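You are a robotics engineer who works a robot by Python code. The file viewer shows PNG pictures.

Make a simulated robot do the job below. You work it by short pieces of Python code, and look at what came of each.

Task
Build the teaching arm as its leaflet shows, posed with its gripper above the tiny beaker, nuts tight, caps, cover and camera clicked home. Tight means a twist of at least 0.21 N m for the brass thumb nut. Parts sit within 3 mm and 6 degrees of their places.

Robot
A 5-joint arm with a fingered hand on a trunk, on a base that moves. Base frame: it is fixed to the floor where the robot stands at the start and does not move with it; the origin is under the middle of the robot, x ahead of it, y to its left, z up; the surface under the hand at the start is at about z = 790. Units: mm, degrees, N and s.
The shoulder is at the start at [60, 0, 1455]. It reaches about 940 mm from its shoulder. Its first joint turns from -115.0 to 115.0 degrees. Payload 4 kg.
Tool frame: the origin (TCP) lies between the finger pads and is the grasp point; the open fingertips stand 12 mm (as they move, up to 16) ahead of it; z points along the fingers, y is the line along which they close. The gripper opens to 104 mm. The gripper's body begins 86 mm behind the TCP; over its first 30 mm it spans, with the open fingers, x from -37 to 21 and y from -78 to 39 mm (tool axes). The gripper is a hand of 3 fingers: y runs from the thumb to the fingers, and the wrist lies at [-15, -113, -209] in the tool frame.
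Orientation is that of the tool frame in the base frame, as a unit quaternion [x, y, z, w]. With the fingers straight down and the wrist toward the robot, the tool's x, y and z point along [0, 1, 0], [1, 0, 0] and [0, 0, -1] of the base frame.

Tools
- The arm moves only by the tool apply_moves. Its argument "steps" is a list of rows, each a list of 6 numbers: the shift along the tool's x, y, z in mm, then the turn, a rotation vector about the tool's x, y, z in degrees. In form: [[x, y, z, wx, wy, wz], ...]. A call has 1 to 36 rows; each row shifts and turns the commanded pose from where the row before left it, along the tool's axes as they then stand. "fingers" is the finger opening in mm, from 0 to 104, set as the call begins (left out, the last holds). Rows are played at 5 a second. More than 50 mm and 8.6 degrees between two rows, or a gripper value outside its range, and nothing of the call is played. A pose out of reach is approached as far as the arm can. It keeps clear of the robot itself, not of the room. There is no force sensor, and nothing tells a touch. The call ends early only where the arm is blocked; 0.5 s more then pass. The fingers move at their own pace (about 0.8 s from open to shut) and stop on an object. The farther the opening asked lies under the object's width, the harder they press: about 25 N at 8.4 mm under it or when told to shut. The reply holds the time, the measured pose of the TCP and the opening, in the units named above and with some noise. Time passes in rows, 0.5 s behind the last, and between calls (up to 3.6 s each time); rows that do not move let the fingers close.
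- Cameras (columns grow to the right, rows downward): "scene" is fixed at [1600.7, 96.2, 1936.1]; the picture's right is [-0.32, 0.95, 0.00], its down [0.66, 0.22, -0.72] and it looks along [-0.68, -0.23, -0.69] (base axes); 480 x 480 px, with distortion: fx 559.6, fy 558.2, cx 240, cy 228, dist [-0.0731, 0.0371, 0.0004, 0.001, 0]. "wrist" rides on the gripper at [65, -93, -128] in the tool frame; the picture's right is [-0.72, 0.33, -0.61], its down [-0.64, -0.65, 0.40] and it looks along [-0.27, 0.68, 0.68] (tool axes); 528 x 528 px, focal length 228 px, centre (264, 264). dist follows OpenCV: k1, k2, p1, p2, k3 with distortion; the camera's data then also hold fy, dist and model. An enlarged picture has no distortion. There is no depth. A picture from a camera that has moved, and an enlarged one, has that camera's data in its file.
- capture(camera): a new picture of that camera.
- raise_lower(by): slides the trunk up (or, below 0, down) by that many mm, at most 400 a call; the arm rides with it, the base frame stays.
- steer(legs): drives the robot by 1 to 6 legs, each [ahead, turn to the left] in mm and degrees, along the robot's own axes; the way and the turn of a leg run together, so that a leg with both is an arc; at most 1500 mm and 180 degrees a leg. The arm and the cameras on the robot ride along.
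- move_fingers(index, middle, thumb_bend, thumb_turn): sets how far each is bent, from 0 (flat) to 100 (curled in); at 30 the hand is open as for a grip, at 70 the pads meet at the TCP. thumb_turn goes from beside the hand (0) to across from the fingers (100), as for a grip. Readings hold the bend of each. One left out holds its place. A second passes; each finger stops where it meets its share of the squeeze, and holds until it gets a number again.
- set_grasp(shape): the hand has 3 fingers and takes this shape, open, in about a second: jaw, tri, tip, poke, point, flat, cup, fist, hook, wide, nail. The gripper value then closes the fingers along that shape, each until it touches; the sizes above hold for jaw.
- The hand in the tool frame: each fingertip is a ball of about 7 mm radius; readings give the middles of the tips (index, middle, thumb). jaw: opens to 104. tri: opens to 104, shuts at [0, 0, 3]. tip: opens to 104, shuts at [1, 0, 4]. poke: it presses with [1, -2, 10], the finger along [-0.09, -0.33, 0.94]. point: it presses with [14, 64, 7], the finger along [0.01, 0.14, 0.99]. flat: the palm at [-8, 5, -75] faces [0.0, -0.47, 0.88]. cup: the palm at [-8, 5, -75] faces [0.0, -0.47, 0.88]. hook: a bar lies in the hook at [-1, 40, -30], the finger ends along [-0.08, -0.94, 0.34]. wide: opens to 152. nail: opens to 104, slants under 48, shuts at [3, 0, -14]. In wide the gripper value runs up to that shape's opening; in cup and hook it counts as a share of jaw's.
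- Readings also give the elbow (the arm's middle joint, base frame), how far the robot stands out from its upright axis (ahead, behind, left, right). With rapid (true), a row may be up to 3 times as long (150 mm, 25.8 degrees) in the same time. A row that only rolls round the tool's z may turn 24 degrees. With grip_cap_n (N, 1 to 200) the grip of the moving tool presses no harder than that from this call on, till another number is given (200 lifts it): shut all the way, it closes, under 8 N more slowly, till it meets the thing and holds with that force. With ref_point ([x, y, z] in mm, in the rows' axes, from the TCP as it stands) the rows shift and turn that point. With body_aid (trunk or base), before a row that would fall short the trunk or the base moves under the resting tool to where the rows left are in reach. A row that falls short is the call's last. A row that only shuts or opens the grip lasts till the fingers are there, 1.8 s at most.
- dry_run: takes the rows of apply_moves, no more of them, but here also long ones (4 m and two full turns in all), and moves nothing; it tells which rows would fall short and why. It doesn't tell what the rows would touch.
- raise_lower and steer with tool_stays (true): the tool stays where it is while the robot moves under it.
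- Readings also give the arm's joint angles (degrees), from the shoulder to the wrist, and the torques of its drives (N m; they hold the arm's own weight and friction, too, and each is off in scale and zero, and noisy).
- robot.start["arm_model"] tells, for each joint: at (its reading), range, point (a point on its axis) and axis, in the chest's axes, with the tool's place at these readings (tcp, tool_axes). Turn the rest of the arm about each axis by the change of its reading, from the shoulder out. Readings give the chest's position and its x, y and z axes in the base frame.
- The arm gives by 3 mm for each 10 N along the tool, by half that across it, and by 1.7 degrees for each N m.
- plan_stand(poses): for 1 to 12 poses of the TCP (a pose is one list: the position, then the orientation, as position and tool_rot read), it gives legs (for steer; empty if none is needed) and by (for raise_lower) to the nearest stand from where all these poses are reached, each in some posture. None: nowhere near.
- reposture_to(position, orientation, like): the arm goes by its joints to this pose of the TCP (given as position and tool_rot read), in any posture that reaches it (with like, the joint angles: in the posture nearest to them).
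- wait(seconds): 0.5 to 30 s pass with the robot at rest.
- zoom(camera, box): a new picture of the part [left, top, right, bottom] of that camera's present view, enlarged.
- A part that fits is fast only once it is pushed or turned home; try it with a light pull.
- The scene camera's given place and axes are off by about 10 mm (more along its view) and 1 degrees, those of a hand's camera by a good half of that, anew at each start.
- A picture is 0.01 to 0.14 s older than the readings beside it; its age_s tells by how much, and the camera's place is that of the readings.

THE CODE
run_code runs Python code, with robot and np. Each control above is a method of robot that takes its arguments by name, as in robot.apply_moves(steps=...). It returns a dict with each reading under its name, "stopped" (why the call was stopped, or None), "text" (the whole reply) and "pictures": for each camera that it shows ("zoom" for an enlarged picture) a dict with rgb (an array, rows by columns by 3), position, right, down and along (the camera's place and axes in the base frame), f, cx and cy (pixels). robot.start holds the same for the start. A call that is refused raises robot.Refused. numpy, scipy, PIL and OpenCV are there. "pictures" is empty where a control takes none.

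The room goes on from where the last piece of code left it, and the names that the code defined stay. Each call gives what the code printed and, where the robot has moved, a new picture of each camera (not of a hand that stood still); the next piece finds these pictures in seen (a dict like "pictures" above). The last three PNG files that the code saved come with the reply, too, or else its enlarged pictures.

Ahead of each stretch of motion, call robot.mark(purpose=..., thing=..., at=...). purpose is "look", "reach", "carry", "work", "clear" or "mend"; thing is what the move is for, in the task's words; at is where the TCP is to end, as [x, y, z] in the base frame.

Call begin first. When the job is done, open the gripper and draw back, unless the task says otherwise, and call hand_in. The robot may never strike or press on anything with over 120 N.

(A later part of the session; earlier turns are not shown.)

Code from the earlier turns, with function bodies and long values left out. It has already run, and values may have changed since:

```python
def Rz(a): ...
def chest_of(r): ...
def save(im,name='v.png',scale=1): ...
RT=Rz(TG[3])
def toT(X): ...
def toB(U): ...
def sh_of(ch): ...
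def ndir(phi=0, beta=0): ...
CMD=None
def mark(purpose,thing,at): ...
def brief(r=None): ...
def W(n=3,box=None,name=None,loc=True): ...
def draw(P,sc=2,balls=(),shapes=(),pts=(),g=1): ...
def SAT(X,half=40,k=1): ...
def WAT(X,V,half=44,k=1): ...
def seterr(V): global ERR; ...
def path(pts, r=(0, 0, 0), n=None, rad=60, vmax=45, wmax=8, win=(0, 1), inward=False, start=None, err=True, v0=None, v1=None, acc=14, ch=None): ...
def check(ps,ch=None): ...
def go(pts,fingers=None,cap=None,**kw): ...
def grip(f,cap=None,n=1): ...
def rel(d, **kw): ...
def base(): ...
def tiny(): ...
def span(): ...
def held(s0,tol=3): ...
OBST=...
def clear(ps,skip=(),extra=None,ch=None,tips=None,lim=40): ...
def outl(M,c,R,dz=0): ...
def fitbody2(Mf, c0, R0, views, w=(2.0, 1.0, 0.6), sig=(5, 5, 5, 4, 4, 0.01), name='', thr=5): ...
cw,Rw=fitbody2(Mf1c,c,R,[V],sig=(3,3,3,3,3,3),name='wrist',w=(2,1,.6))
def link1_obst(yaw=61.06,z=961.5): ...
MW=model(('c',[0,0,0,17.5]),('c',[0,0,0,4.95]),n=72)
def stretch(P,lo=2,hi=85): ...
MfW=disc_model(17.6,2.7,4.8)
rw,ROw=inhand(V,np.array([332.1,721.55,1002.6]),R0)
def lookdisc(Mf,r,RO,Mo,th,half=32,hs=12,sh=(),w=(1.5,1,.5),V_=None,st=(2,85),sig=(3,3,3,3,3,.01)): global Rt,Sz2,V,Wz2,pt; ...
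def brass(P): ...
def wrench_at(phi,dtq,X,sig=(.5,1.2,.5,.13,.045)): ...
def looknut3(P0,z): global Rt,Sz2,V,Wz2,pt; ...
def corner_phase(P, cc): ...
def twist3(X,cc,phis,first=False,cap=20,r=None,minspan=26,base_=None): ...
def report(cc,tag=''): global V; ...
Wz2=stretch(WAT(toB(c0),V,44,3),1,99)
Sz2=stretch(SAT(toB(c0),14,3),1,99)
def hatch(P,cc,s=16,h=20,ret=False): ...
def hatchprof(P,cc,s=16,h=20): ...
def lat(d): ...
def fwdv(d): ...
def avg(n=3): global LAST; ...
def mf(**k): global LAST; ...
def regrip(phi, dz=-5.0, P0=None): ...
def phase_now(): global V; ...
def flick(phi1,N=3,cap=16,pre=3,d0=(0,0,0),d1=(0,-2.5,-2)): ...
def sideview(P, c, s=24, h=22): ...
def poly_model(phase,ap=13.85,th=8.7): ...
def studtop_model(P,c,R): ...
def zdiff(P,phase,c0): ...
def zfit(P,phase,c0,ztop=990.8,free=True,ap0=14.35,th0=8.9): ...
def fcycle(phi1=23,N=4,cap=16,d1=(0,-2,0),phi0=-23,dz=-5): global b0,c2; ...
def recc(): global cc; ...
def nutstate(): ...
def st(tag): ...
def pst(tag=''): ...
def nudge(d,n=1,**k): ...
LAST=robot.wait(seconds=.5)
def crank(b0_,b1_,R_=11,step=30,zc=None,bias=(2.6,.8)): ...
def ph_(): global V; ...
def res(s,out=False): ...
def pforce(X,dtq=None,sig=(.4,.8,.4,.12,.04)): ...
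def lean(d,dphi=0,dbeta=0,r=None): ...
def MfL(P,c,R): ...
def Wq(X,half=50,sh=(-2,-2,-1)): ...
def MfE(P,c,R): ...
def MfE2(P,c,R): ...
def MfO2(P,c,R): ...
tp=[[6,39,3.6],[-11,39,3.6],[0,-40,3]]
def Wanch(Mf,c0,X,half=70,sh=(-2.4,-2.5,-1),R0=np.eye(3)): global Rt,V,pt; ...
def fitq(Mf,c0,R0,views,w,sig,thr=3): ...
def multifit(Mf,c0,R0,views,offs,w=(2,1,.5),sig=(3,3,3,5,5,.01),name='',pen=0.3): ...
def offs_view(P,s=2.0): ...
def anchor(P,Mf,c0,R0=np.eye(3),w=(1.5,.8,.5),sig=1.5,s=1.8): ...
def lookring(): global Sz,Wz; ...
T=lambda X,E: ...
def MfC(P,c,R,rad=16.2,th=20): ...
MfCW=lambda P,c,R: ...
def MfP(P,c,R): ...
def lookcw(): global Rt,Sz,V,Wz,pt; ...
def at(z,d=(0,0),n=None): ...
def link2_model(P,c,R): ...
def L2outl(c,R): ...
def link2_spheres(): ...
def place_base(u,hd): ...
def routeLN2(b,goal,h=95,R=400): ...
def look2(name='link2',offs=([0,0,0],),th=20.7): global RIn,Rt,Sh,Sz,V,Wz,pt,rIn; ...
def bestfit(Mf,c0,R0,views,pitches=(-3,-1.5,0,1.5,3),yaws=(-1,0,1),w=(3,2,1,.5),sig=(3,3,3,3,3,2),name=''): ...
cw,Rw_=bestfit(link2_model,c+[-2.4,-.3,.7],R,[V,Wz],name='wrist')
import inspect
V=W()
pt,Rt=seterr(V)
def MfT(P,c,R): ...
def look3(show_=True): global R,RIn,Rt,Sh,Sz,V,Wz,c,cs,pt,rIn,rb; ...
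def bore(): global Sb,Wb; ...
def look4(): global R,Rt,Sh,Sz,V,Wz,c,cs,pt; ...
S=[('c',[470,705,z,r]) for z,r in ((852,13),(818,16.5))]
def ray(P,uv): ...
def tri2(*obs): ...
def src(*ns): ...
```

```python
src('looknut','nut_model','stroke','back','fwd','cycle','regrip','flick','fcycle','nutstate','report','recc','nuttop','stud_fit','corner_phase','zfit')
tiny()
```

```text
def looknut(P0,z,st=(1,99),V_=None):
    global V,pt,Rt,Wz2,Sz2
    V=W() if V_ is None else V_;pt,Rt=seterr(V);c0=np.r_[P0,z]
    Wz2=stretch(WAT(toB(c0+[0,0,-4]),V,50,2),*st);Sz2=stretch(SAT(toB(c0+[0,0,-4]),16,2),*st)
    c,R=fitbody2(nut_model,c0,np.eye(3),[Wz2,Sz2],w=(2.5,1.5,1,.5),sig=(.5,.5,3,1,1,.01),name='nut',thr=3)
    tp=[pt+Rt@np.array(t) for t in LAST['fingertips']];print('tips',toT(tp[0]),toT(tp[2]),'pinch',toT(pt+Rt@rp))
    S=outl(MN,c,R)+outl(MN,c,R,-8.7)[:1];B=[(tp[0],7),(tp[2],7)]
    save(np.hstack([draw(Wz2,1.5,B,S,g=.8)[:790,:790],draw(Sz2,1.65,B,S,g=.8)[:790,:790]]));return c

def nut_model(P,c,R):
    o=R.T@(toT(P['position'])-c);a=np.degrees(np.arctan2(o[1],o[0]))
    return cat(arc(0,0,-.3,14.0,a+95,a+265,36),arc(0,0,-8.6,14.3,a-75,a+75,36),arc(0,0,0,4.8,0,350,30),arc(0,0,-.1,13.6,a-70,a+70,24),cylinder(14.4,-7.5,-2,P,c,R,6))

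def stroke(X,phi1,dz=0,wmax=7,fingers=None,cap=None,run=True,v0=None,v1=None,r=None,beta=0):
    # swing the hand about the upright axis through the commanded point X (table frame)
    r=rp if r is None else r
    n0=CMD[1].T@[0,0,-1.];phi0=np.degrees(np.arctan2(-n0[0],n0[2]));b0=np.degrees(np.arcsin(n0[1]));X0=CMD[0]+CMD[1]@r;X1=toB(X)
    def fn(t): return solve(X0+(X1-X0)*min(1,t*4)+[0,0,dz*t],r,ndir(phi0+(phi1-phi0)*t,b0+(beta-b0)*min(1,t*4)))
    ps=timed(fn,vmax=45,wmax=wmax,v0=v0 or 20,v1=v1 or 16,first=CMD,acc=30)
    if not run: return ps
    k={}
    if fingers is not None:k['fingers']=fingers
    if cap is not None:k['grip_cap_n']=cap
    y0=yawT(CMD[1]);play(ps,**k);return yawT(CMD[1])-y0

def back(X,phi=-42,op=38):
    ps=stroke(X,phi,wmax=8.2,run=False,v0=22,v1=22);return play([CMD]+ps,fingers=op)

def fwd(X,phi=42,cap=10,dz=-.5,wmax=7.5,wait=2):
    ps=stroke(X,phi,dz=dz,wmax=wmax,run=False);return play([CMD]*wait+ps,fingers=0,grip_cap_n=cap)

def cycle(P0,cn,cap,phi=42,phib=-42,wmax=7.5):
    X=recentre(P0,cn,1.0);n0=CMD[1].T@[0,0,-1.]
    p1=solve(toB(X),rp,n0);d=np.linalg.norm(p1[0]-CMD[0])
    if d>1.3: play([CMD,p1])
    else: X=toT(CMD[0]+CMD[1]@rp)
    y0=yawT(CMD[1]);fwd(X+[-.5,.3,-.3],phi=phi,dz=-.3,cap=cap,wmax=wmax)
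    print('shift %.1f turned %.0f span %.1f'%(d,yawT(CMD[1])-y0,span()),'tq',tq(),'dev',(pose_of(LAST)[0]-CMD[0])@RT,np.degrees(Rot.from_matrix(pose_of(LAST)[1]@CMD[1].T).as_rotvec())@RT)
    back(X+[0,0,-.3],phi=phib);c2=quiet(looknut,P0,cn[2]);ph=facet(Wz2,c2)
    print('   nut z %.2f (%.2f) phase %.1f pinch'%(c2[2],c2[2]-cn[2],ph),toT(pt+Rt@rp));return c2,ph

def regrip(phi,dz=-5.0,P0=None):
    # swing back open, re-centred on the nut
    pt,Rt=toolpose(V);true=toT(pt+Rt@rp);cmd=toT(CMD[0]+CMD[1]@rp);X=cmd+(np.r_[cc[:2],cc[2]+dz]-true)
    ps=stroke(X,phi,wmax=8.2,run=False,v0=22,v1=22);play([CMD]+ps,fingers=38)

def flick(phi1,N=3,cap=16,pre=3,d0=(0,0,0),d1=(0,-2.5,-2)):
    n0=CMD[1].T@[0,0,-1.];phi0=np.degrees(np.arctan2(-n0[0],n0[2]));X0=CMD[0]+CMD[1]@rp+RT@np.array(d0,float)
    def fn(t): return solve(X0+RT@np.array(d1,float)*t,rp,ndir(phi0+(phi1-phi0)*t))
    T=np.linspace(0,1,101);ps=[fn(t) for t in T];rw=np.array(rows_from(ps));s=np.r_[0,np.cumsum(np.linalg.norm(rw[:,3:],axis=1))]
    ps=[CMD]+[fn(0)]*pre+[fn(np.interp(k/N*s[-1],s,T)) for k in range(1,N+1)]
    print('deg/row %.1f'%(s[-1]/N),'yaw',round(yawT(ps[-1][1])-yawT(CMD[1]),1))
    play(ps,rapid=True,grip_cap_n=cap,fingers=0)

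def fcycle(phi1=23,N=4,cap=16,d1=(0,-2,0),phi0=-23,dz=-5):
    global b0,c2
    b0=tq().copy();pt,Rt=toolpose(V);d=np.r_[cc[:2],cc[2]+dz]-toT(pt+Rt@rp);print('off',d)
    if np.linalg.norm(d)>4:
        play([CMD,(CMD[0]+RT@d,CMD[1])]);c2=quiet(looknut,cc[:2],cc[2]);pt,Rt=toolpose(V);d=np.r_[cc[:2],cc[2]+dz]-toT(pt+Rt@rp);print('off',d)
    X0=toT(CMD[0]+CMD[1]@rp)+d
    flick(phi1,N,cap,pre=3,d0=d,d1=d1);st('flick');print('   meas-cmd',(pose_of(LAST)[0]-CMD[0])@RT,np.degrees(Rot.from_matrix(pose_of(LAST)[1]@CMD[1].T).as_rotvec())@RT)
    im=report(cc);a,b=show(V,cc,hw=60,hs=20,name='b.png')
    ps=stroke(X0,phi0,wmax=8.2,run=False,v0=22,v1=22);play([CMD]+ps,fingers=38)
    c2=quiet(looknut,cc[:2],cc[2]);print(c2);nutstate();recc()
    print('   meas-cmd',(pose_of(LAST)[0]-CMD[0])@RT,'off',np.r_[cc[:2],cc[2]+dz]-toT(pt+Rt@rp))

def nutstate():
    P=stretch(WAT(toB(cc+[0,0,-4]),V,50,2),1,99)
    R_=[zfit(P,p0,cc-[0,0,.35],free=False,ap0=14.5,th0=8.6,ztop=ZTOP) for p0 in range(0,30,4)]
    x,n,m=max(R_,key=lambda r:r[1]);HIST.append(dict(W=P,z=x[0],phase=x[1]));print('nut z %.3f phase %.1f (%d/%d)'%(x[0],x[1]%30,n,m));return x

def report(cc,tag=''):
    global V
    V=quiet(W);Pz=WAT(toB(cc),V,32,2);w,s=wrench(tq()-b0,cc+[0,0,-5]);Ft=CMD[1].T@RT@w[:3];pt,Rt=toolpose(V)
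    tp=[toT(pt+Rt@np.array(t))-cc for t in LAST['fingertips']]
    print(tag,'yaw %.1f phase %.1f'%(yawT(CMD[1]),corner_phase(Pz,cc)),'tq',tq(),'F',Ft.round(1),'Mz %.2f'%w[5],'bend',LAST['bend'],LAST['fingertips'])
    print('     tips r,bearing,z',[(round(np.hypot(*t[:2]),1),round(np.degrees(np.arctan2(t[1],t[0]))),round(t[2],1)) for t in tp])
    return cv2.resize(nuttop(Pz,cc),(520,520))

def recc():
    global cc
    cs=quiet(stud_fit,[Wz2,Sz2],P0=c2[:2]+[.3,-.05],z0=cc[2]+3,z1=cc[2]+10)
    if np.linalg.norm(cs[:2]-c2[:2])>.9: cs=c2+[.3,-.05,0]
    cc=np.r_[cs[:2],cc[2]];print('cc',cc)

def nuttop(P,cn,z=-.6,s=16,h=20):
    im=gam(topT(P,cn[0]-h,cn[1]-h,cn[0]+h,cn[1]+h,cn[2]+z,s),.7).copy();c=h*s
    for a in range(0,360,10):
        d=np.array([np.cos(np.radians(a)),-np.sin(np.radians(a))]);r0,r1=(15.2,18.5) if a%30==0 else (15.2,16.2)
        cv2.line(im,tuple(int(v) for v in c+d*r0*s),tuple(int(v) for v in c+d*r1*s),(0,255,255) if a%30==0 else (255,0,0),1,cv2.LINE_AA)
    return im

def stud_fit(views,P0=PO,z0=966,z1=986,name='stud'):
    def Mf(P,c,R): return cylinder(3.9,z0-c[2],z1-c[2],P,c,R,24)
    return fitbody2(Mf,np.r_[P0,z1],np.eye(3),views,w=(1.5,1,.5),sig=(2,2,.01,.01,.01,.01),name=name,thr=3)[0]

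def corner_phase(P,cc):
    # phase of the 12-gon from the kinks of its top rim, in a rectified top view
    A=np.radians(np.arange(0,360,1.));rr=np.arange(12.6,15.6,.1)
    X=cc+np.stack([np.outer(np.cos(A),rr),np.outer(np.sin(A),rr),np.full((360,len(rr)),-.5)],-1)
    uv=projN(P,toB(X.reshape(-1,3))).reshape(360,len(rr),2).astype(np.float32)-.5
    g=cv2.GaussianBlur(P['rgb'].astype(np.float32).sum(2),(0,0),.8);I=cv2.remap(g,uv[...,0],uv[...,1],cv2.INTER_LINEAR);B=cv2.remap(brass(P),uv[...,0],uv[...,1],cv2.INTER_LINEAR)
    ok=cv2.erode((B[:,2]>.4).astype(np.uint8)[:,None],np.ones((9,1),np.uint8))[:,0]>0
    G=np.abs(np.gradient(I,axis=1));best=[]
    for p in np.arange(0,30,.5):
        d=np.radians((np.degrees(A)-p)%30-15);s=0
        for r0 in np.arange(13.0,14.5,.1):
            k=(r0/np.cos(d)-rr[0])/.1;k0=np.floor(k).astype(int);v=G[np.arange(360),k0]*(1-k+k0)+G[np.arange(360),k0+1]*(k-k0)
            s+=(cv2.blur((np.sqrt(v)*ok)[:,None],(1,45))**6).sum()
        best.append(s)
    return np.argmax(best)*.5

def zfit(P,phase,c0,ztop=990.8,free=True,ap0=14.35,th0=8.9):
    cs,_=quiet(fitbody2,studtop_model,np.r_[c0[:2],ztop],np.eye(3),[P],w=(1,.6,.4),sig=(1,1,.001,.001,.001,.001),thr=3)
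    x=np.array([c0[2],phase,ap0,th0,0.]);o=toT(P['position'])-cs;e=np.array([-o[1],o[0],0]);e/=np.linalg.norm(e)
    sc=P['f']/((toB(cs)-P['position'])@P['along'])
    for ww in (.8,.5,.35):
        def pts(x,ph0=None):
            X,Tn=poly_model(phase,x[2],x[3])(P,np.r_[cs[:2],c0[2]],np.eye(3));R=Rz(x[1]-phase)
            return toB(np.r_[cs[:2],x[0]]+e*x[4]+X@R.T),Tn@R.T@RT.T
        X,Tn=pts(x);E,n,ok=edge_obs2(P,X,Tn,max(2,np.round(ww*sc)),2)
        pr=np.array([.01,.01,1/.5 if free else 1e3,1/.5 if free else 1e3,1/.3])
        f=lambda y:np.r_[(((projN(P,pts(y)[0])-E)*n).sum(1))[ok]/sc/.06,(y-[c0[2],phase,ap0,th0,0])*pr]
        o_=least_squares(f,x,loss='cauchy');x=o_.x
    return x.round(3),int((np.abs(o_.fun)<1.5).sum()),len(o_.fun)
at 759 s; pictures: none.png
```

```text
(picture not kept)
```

```python
EL=np.array([389.55,830.3,960.45])
link1_obst(61.85,960.4);OBST['ring2']=(*EL[:2],960,969,26);OBST['tiny']=(468.5,705.8,812,849.5,14.5)
def link2_obst(yaw=-58.1,z=989.3):
    for k in list(OBST):
        if k.startswith('L2'): OBST.pop(k)
    d=Rz(yaw)[:2,0];e=Rz(yaw)[:2,1];P0=EL[:2]
    for x in range(15,130,15): OBST['L2_%d'%x]=(*(P0+x*d),z-23,z,14)
    OBST['L2hub']=(*P0,z-21,z,21);OBST['L2end']=(*(P0+191*d),z-26,z-8,17)
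    for y in(-18,0,18): OBST['L2f%d'%y]=(*(P0+150.5*d+y*e),z-26,z-1,21)
link2_obst()
print(base(),LAST['chest position'],sh_of(chest_of(LAST)),toT(sh_of(chest_of(LAST))))
WA=np.array([122.8,98.9,808.6]);rW=np.array([-1.5,-1.5,3.8])
ERR=RT@np.array([.8,-2.3,2.3])
X0=toT(CMD[0]+ERR+CMD[1]@rW);print(X0)
pts=[X0+[0,0,55],[330,560,1040],[190,230,930],[WA[0],WA[1],890],[WA[0],WA[1],845]]
ps=path(pts,r=rW,n=ndir(0),rad=50,win=(.1,.8));check(ps);clear(ps,lim=60);print(len(ps))
tiny()
```

```text
[-250.16  412.35   46.69] [33.3, -76.1, 1150.8] [  88.33  -52.2  1150.89] [-207.78  456.51 1150.89]
[435.73 756.25 979.89]
rows 23 q range [ 21.96  15.58  73.19 -22.06 -13.17] [ 95.52  48.52 133.84  24.14   0.  ] ok
clear {'stud': (59, 0, 17), 'pegT': (41, 23, 12), 'pegS': (58, 23, 12), 'wA': (30, 23, 10), 'w1': (49, 0, 17), 'ring2': (50, 0, 10), 'L1_15': (52, 0, 17), 'L1_30': (47, 0, 17), 'L1_45': (42, 0, 12), 'L1_60': (41, 0, 12), 'L1_75': (43, 0, 12), 'L1_90': (48, 0, 12), 'L1_105': (56, 0, 12), 'L1hub': (54, 0, 17), 'L1el': (57, 0, 10), 'L2_15': (47, 0, 10), 'L2_30': (34, 0, 10), 'L2_45': (23, 1, 10), 'L2_60': (13, 0, 10), 'L2_75': (9, 1, 10), 'L2_90': (8, 1, 12), 'L2_105': (12, 0, 11), 'L2_120': (19, 0, 11), 'L2hub': (53, 0, 13), 'L2f-18': (35, 1, 12), 'L2f0': (35, 0, 11), 'L2f18': (28, 0, 11)}
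24
at 759 s; pictures: none.png
```

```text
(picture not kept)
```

```python
mark('reach','washer',toB([122.8,98.9,810]))
pts=[X0+[0,0,70],[330,560,1045],[190,230,930],[WA[0],WA[1],890],[WA[0],WA[1],840]]
ps=path(pts,r=rW,n=ndir(0),rad=45,win=(.12,.8));assert clear(ps,lim=15)>=7
go(pts,r=rW,n=ndir(0),rad=45,win=(.12,.8),fingers=48);brief()
V=W();pt,Rt=seterr(V)
Wz2=stretch(WAT(toB(WA),V,40,2),2,95);Sz2=stretch(SAT(toB(WA),12,2),2,95)
cw,Rw=fitbody2(MfW,WA,np.eye(3),[Wz2,Sz2],w=(2,1,.5),sig=(3,3,1,1,1,.01),name='washer',thr=3)
tp=[pt+Rt@np.array(t) for t in LAST['fingertips']];print([toT(t) for t in tp],toT(pt+Rt@rW))
S=outl(MW,cw,Rw)
save(np.hstack([draw(Wz2,1.5,[(t,7) for t in tp],S,g=.8)[:790,:790],draw(Sz2,1.65,[(t,7) for t in tp],S,g=.8)[:790,:790]]))
```

```text
clear {'L2_60': (13, 0, 10), 'L2_75': (9, 1, 10), 'L2_90': (8, 1, 12), 'L2_105': (12, 0, 11)}
t 764 T [126.23 102.42 841.1 ] gap 48.2 q [ 95.2  40.4 125.  -22.2   0.4] yawT -48.7 tips [[6.2, 30.8, 4.2], [-10.7, 31.4, 4.1], [1.2, -32.0, 3.0]] bend [52.0, 52.0, 50.0, 100.0]
   meas-cmd (T) [ 2.11  1.36 -0.4 ] rot [ 0.38 -0.17  0.09] tq [ -0.43 -22.24  -3.13  -0.63   0.05]
Traceback (most recent call last):
  File "code274", line 5, in <module>
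    V=W();pt,Rt=seterr(V)
  File "code25", line 32, in W
    Q,ij,uv=locate(Q)
            ~~~~~~^^^
  File "code23", line 23, in locate
    U=holesT(P);uv=projN(P,toB(U));g=U[:,:2]/PITCH
  File "code23", line 9, in holesT
    o,d=ray(P,u,v)
        ~~~^^^^^^^
TypeError: ray() takes 2 positional arguments but 3 were given
at 764 s; pictures: scene, wrist, 3733_zoom.png, 3734_zoom.png, 3735_zoom.png
```

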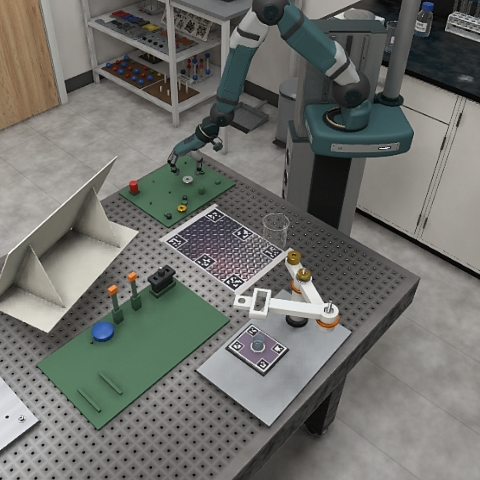

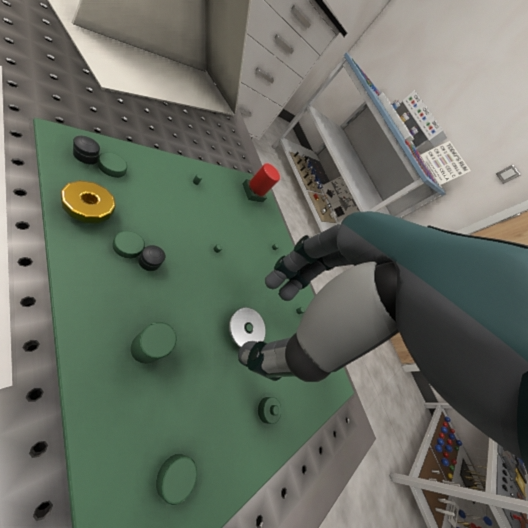

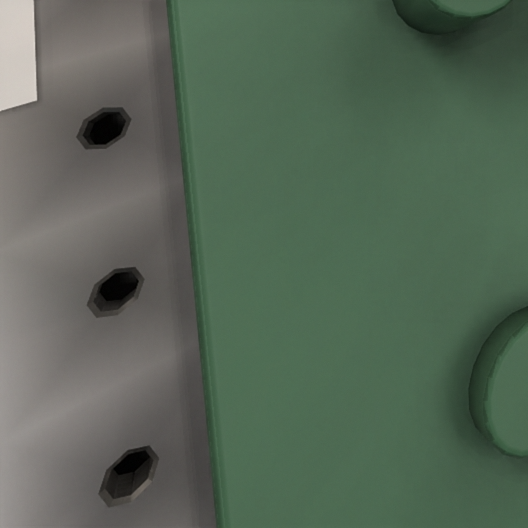

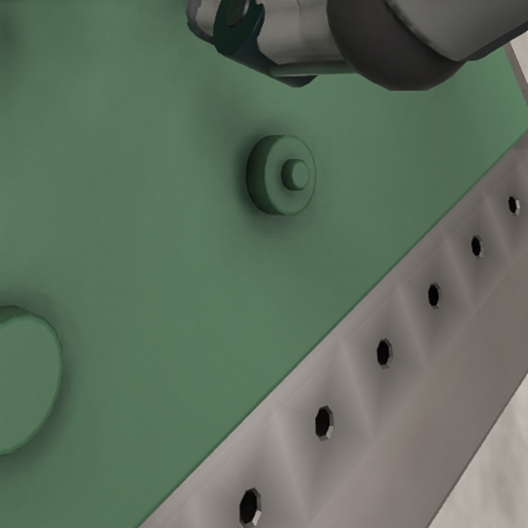

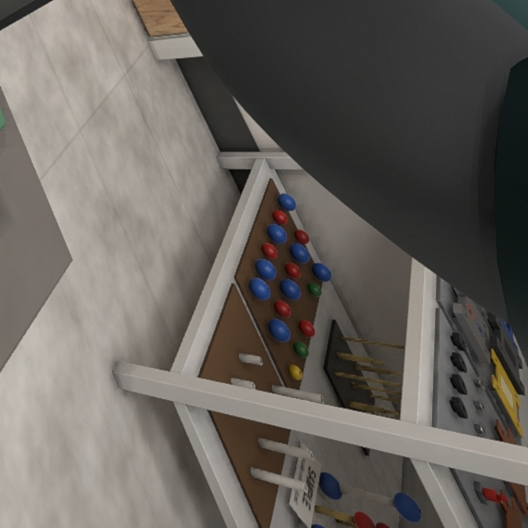

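```python
import linecache,re
ray2=ray
hits=[]
for k,v in linecache.cache.items():
    if k.startswith('code') and len(v)==4:
        t=''.join(v[2])
        for m in re.finditer(r'^def ray\(.*\n(?:[ \t]+.*\n)*',t,re.M): hits.append((int(k[4:]),m[0]))
hits.sort();print(hits)
orig=[h for h in hits if 'def ray(P,uv)' not in h[1]][-1][1];exec(orig,globals())
def tri2(*obs):
    A=np.zeros((3,3));b=np.zeros(3)
    for P,uv in obs:
        o,d=ray2(P,uv);M=np.eye(3)-np.outer(d,d);A+=M;b+=M@o
    X=np.linalg.solve(A,b);return toT(X),[round(float(np.linalg.norm(np.cross(X-ray2(P,uv)[0],ray2(P,uv)[1]))),2) for P,uv in obs]
V=W();pt,Rt=seterr(V)
Wz2=stretch(WAT(toB(WA),V,40,2),2,95);Sz2=stretch(SAT(toB(WA),12,2),2,95)
cw,Rw=fitbody2(MfW,WA,np.eye(3),[Wz2,Sz2],w=(2,1,.5),sig=(3,3,1,1,1,.01),name='washer',thr=3)
tp=[pt+Rt@np.array(t) for t in LAST['fingertips']];print([toT(t) for t in tp],toT(pt+Rt@rW))
S=outl(MW,cw,Rw)
save(np.hstack([draw(Wz2,1.5,[(t,7) for t in tp],S,g=.8)[:790,:790],draw(Sz2,1.65,[(t,7) for t in tp],S,g=.8)[:790,:790]]))
```

```text
[(2, "def ray(p,u,v):\n    if 'dist' in p and p.get('dist') is not None:\n        K=np.array([[p['f'],0,p['cx']],[0,p.get('fy',p['f']),p['cy']],[0,0,1]])\n        x,y=cv2.undistortPoints(np.array([[[u,v]]],float),K,np.array(p['dist']))[0,0]\n    else:\n        x,y=(u-p['cx'])/p['f'],(v-p['cy'])/p['f']\n    d=x*np.array(p['right'])+y*np.array(p['down'])+np.array(p['along'])\n    return np.array(p['position'],float),d/np.linalg.norm(d)\n"), (268, "def ray(P,uv):\n    d=P['along']+P['right']*(uv[0]-P['cx'])/P['f']+P['down']*(uv[1]-P['cy'])/P['f'];return P['position'],d/np.linalg.norm(d)\n")]
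locate n 45 rms 0.46 shift(T) [-0.81  1.82  1.22] rot [ 0.06  0.1  -0.03]
true T [126.67 101.83 842.75] ERR(T) [2.55 0.77 1.25] rot err(T) [ 0.32 -0.24 -0.02]
washer c [122.27  98.9  809.23] yaw -0.02 tilt(u,v) [-1.23 -2.2 ] inl 120 / 161 med 0.16
[array([151.65,  82.77, 838.54]), array([139.34,  71.18, 838.53]), array([106.49, 126.7 , 839.8 ])] [124.57 101.99 838.94]
at 764 s; pictures: v.png
```

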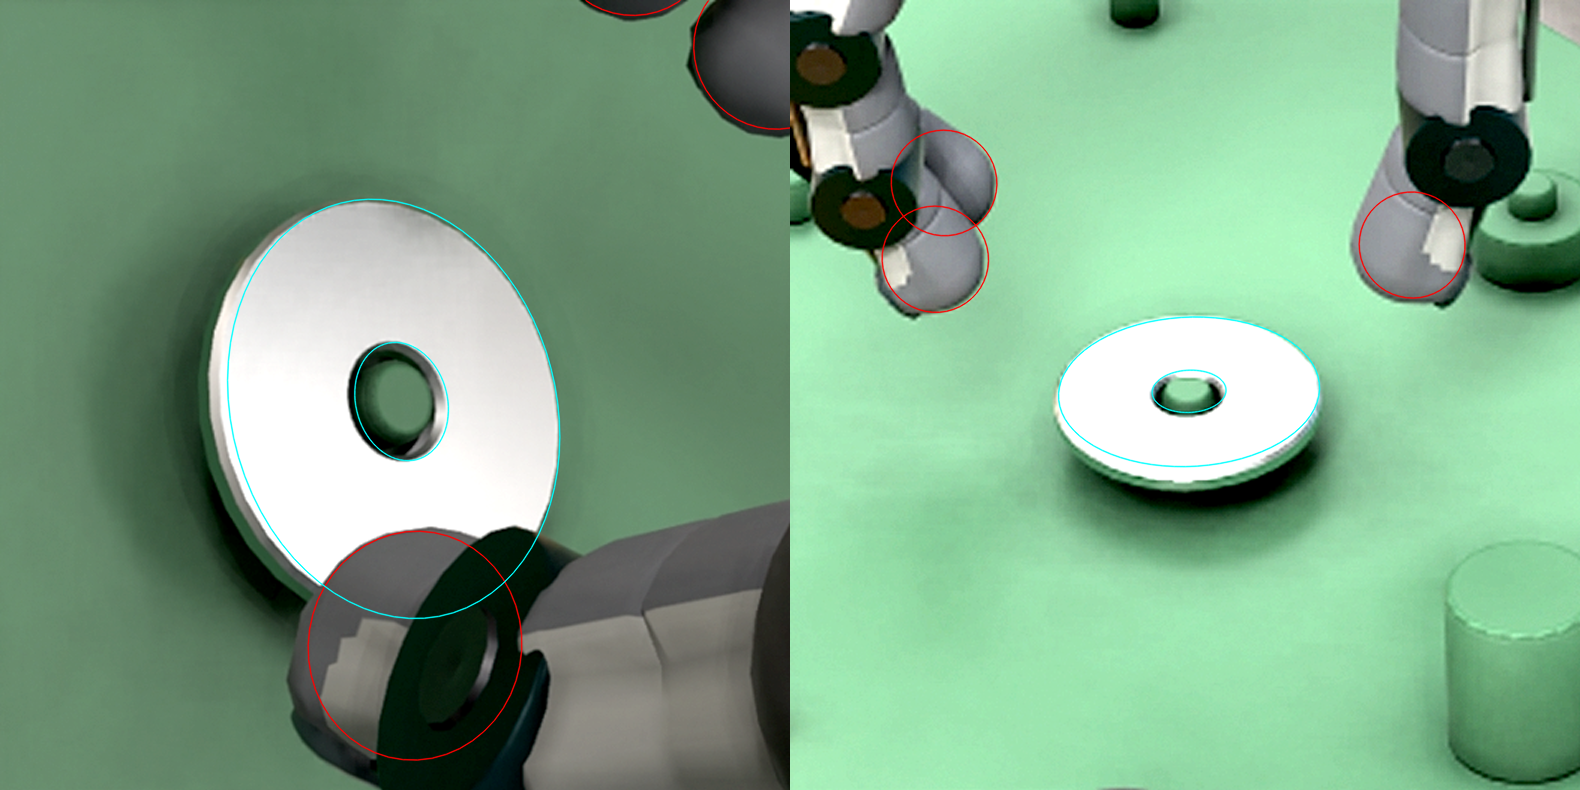

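```python
def hist(pat,maxn=6,last=False):
    out=[]
    for k,v in linecache.cache.items():
        if k.startswith('code') and len(v)==4:
            t=''.join(v[2])
            if re.search(pat,t) and 'hist(' not in t: out.append((int(k[4:]),t))
    out.sort()
    for i,t in (out[-maxn:] if last else out[:maxn]): print('#### ',i);print(t)
    print([i for i,t in out])
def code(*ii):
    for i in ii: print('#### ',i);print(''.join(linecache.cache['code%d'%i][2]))
hist(r"'washer'",7);tiny()
```

```text
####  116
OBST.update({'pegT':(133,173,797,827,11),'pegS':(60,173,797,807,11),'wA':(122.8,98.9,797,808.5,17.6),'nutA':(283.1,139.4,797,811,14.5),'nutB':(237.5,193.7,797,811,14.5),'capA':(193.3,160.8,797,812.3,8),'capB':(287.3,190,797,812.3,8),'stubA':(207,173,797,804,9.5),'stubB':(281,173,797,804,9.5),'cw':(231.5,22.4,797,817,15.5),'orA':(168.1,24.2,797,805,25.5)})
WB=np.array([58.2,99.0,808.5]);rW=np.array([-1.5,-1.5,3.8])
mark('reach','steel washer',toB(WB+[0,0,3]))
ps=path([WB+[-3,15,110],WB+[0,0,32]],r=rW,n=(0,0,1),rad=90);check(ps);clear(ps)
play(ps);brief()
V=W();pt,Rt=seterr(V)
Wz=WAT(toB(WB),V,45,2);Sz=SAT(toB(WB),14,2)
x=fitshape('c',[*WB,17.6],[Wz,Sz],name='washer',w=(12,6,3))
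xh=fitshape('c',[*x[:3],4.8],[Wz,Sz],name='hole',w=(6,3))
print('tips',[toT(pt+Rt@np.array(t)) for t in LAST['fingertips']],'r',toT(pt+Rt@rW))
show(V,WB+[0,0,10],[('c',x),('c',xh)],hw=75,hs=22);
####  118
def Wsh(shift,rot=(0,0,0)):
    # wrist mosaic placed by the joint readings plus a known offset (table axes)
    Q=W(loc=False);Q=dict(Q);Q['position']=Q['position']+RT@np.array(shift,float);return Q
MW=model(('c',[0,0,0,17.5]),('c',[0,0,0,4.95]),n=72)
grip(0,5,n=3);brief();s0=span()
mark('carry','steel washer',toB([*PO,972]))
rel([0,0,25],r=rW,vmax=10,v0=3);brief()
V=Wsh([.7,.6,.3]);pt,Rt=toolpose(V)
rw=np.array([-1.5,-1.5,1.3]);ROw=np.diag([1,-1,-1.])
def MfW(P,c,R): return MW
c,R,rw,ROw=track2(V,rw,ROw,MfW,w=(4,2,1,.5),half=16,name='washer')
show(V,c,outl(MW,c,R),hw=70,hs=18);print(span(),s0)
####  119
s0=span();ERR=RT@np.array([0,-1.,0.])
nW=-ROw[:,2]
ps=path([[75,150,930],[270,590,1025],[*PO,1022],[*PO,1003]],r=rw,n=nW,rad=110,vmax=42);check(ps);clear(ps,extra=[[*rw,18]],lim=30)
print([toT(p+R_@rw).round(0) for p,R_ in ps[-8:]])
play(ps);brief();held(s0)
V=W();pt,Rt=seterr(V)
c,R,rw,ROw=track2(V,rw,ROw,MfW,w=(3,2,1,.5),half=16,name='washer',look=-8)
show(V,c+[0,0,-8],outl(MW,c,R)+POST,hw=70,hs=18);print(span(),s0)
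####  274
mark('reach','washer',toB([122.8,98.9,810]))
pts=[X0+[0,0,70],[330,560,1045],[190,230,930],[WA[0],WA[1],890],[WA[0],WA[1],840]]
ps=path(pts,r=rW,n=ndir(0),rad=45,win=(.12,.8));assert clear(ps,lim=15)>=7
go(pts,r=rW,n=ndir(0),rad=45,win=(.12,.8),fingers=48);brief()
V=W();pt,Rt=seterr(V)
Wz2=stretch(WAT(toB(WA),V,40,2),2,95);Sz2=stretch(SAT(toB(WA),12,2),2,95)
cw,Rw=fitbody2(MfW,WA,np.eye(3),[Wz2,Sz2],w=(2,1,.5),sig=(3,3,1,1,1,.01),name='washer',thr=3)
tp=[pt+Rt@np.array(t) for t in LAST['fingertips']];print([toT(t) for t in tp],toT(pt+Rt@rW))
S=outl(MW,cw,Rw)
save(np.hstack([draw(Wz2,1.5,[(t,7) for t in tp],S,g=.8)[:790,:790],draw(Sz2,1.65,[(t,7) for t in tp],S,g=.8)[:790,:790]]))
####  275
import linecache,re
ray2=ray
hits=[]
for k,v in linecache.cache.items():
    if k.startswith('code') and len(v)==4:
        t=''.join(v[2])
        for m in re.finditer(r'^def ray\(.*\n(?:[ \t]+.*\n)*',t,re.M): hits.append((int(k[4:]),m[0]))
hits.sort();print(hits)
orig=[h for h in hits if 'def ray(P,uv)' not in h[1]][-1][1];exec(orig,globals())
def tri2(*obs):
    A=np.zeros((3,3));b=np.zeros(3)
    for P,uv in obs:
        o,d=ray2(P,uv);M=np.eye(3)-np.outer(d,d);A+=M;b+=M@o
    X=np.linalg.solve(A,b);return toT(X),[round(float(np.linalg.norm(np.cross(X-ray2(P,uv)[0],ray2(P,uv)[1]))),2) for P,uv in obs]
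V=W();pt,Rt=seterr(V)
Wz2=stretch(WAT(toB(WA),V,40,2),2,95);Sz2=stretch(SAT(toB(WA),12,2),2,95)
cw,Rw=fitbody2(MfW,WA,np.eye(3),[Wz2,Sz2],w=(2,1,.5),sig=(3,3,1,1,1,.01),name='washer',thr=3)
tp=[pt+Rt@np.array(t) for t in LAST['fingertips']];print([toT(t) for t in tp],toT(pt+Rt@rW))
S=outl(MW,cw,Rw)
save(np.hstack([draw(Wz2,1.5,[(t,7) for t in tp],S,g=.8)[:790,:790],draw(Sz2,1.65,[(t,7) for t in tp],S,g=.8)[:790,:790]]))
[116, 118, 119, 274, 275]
at 764 s; pictures: none.png
```

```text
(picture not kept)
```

```python
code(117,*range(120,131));tiny()
```

```text
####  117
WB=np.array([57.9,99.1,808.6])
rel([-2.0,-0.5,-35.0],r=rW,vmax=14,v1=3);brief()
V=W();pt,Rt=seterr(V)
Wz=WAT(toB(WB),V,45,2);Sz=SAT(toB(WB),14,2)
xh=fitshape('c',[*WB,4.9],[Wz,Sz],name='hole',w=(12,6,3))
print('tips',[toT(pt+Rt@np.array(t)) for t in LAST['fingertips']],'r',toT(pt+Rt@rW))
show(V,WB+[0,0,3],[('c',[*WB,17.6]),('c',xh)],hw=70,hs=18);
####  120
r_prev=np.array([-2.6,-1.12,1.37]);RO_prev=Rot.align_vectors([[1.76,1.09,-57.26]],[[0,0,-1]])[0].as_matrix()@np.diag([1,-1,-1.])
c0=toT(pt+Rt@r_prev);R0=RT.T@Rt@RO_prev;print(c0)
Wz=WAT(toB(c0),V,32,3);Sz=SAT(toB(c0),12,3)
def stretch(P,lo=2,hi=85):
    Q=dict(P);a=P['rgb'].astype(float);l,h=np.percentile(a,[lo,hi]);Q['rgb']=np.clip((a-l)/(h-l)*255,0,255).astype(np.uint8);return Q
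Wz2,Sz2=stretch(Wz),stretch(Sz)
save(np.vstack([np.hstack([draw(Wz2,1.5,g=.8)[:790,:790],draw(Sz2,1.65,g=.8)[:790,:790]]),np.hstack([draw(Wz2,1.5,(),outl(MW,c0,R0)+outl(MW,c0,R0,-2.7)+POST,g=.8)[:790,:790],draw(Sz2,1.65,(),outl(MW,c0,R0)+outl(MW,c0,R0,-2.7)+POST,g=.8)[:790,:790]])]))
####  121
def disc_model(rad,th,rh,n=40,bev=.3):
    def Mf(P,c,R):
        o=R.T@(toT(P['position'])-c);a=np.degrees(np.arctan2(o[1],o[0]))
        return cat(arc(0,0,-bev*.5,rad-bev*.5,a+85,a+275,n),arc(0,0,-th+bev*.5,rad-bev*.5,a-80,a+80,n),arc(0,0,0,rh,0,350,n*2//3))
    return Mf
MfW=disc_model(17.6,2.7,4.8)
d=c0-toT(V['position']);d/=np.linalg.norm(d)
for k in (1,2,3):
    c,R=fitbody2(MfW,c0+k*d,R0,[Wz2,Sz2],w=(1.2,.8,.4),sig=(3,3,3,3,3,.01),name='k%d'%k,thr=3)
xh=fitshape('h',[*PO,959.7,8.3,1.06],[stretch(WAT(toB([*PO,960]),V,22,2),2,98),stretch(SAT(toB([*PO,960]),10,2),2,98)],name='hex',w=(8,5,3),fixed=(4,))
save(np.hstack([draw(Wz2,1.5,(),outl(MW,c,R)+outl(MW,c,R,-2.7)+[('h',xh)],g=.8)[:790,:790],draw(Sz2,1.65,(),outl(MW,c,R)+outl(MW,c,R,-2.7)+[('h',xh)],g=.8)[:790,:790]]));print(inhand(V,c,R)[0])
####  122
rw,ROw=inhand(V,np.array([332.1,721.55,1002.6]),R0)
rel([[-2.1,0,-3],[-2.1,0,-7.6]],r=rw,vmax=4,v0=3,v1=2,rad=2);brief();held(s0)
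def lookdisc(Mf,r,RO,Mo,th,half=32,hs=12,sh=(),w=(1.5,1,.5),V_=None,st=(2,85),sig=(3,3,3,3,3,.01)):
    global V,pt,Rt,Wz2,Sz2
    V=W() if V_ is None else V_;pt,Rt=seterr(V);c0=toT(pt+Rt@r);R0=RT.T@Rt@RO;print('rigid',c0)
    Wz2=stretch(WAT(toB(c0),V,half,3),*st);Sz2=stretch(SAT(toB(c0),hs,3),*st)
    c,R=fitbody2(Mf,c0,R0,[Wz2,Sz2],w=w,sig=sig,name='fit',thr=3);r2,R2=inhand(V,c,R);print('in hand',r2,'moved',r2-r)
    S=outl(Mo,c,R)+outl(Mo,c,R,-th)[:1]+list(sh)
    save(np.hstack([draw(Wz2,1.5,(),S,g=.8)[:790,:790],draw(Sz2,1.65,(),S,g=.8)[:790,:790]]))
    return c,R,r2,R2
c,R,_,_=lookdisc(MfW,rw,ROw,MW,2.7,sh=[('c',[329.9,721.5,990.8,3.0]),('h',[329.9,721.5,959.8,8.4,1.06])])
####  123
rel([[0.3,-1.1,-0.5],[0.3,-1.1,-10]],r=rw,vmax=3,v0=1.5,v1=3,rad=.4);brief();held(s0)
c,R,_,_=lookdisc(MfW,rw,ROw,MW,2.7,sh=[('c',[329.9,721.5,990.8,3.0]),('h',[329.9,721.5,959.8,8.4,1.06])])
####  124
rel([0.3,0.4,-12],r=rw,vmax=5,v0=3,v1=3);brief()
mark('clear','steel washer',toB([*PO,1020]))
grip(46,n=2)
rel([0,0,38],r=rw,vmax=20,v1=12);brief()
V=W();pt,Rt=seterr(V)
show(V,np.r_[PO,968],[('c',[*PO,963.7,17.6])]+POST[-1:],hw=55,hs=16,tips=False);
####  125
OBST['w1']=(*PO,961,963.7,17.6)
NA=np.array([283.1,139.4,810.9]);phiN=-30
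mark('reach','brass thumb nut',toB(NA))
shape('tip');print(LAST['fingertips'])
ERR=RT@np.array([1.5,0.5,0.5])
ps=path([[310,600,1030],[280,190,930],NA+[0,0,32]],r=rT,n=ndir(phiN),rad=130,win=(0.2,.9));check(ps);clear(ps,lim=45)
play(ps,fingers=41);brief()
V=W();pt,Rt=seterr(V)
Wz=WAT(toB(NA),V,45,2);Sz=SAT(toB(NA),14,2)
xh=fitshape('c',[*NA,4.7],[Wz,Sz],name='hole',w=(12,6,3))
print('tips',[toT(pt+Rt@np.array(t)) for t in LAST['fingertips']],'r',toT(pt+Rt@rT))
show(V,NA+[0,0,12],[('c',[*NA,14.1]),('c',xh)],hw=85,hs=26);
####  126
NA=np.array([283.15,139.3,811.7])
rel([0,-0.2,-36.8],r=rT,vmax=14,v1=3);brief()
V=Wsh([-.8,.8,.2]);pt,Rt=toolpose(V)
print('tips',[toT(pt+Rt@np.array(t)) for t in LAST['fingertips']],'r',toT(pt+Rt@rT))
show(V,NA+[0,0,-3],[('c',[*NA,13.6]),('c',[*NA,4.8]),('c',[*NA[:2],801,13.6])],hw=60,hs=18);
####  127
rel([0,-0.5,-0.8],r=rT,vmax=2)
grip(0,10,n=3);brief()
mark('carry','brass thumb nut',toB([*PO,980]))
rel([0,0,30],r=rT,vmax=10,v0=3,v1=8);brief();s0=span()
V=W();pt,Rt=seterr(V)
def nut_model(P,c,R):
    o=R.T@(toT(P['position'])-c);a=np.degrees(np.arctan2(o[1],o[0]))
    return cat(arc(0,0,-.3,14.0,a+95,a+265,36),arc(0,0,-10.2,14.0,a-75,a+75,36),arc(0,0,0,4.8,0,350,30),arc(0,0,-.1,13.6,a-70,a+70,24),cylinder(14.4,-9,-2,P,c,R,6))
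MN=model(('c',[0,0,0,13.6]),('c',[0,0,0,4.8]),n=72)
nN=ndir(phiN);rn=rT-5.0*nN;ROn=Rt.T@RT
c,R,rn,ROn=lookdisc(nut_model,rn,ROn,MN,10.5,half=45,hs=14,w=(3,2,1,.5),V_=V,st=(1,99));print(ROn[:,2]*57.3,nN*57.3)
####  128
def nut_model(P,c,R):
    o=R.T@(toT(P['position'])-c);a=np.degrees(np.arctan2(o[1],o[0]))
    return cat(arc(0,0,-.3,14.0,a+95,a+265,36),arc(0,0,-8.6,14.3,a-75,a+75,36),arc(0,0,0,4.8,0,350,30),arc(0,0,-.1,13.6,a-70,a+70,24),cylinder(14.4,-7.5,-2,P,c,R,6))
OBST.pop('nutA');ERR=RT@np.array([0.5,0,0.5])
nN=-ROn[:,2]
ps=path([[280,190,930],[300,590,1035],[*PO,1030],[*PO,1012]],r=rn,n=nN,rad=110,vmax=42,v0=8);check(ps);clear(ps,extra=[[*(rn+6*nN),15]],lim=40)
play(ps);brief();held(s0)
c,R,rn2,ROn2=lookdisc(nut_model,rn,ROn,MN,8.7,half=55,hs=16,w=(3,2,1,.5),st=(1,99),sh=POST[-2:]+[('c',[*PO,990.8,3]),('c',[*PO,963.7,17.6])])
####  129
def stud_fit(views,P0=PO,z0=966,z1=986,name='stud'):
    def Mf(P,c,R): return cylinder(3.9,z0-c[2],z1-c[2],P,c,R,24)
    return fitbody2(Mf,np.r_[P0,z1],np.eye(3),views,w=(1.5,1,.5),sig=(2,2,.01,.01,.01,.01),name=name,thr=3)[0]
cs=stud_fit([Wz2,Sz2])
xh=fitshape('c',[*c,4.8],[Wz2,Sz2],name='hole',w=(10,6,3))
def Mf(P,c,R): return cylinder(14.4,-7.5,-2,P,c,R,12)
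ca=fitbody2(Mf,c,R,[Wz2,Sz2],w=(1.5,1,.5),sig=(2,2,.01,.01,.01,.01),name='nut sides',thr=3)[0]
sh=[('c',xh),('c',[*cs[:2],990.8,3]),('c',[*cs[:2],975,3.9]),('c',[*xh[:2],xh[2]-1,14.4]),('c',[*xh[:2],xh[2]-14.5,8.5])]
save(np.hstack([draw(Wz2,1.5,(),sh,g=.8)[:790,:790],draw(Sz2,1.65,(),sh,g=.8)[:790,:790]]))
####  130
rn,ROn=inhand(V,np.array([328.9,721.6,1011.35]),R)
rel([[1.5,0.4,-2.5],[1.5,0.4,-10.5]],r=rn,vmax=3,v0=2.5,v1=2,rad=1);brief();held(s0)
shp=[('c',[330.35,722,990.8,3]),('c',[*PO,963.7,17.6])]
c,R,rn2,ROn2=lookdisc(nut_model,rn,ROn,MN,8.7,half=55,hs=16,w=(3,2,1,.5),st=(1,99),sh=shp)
at 764 s; pictures: none.png
```

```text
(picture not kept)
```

```python
WA=np.array([122.6,99.1,808.6])
rel([[-1.9,-2.6,-14],[-1.9,-2.6,-32.6]],r=rW,vmax=14,v1=3,rad=10);brief()
V=W();pt,Rt=seterr(V)
Wz2=stretch(WAT(toB(WA),V,50,2),2,98);Sz2=stretch(SAT(toB(WA),16,2),2,99)
tp=[pt+Rt@np.array(t) for t in LAST['fingertips']];print([toT(t) for t in tp],toT(pt+Rt@rW))
S=outl(MW,WA,np.eye(3))
save(np.hstack([draw(Wz2,1.5,[(t,7) for t in tp],S,g=.8)[:790,:790],draw(Sz2,1.65,[(t,7) for t in tp],S,g=.8)[:790,:790]]))
```

```text
t 765 T [123.4   99.12 809.2 ] gap 48.2 q [ 95.6  45.9 123.4 -26.5   0.1] yawT -48.8 tips [[6.2, 30.8, 4.2], [-10.7, 31.4, 4.1], [0.3, -31.6, 3.4]] bend [52.0, 52.0, 50.0, 100.0]
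   meas-cmd (T) [1.19 0.68 0.3 ] rot [-0.04 -0.16  0.33] tq [  0.09 -22.9   -1.95  -0.39  -0.01]
locate n 19 rms 0.95 shift(T) [-0.2   1.5  -0.01] rot [ 0.04 -0.05  0.04]
true T [124.44  99.96 810.75] ERR(T) [2.22 1.51 1.85] rot err(T) [-0.05 -0.35  0.23]
[array([149.39,  80.83, 806.72]), array([137.06,  69.26, 806.75]), array([103.9 , 123.96, 807.21])] [122.35 100.1  806.94]
at 765 s; pictures: scene, wrist, v.png
```

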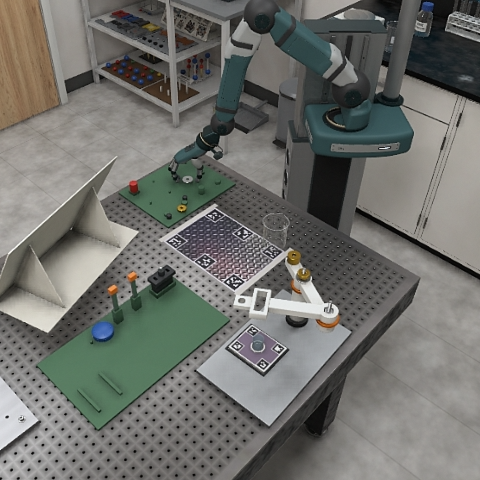

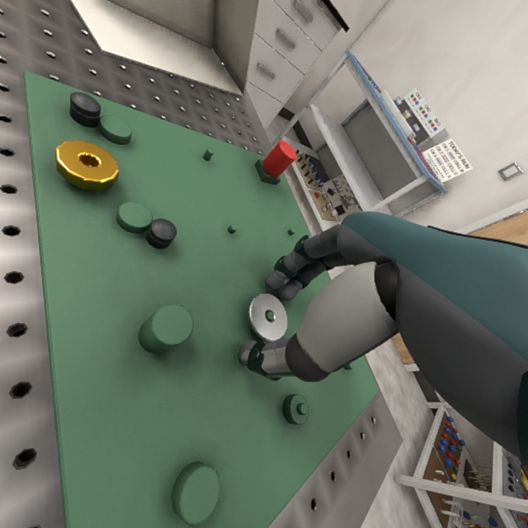

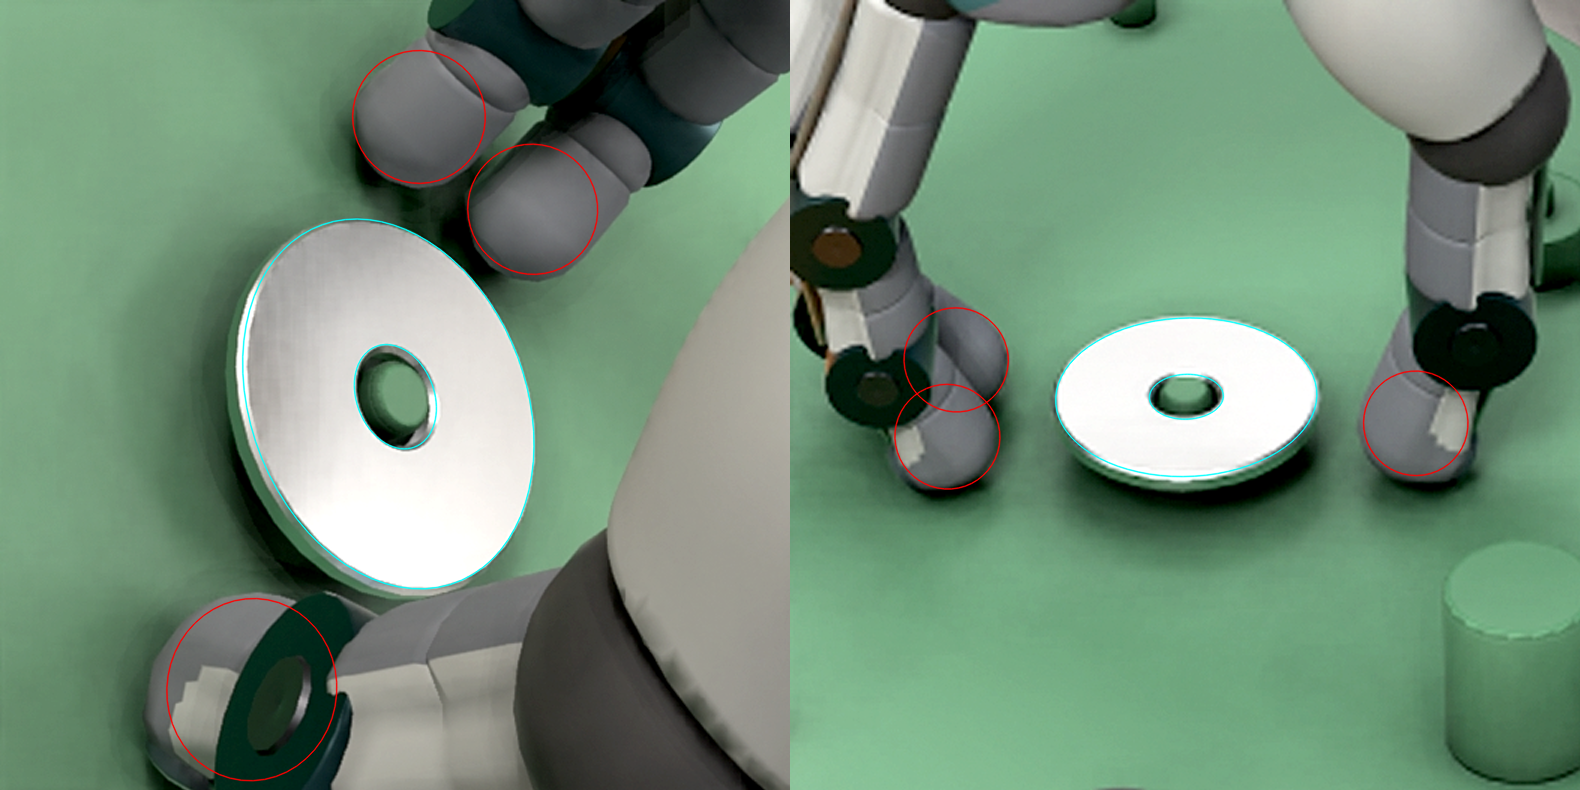

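```python
grip(0,5,n=3);brief();s0=span()
mark('carry','washer',toB([*EL[:2],1000]))
rel([0,0,28],r=rW,vmax=10,v0=3,v1=8);brief();held(s0)
rw=np.array([-2.2,-1.5,1.8]);ROw=np.diag([1,-1,-1.])
c,R,rw,ROw=lookdisc(MfW,rw,ROw,MW,2.7,w=(2.5,1.5,1,.5));print(ROw[:,2]*57.3)
```

```text
t 766 T [123.97  99.59 810.9 ] gap 29.5 q [ 95.6  45.8 123.4 -26.3   0.2] yawT -48.8 tips [[5.6, 20.4, 4.5], [-11.2, 18.8, 3.7], [-0.4, -25.8, 3.2]] bend [60.0, 61.0, 57.0, 100.0]
   meas-cmd (T) [1.75 1.14 2.  ] rot [ 0.06 -0.1   0.33] tq [ -0.22 -21.95  -2.12  -0.4   -0.02]
t 768 T [123.74 100.36 838.2 ] gap 26.3 q [ 95.6  41.1 125.  -23.4   0.1] yawT -48.8 tips [[5.9, 18.8, 4.3], [-12.0, 19.0, 5.3], [0.1, -24.0, 3.0]] bend [60.0, 60.0, 58.0, 100.0]
   meas-cmd (T) [1.52 1.91 1.3 ] rot [-0.04 -0.16  0.33] tq [ -0.2  -22.71  -2.88  -0.58  -0.04]
Traceback (most recent call last):
  File "code279", line 3, in <module>
    rel([0,0,28],r=rW,vmax=10,v0=3,v1=8);brief();held(s0)
                                                 ~~~~^^^^
  File "code47", line 5, in held
    if abs(span()-s0)>tol: tiny();raise Exception('grip changed: %.1f -> %.1f'%(s0,span()))
                                  ^^^^^^^^^^^^^^^^^^^^^^^^^^^^^^^^^^^^^^^^^^^^^^^^^^^^^^^^^
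Exception: grip changed: 46.2 -> 42.8
at 768 s; pictures: scene, wrist, none.png
```

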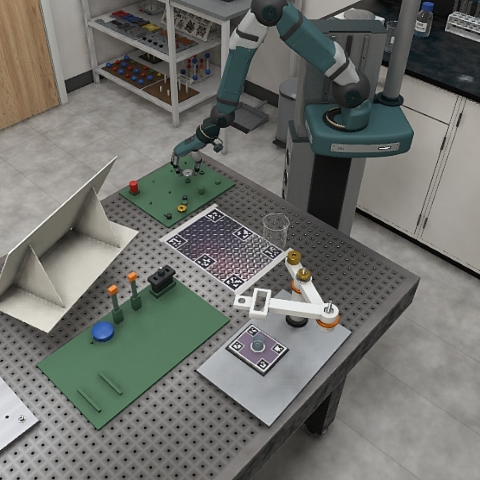

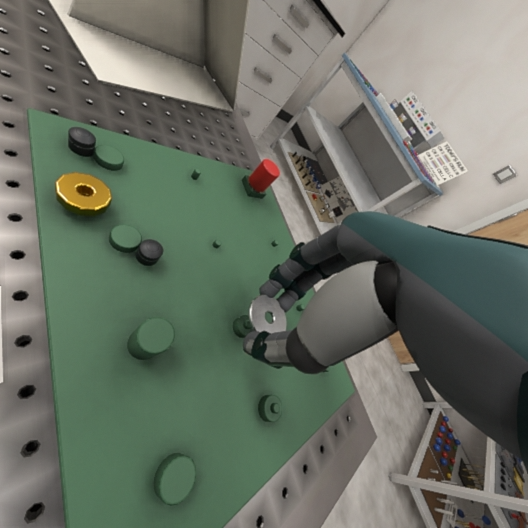

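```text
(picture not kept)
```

```python
rw=np.array([-2.2,-1.5,1.8]);ROw=np.diag([1,-1,-1.])
c,R,rw,ROw=lookdisc(MfW,rw,ROw,MW,2.7,w=(2.5,1.5,1,.5));print(ROw[:,2]*57.3)
```

```text
locate n 43 rms 0.54 shift(T) [-0.43  1.27 -0.42] rot [ 0.12 -0.08  0.01]
true T [124.    99.76 838.4 ] ERR(T) [1.78 1.31 1.5 ] rot err(T) [-0.08 -0.37  0.22]
rigid [121.37  99.44 836.59]
fit c [121.02  98.86 836.08] yaw 41.06 tilt(u,v) [-1.93 -3.6 ] inl 84 / 130 med 0.14
in hand [-2.85 -1.29  2.3 ] moved [-0.65  0.21  0.5 ]
[ -3.6    1.74 -57.16]
at 768 s; pictures: v.png
```

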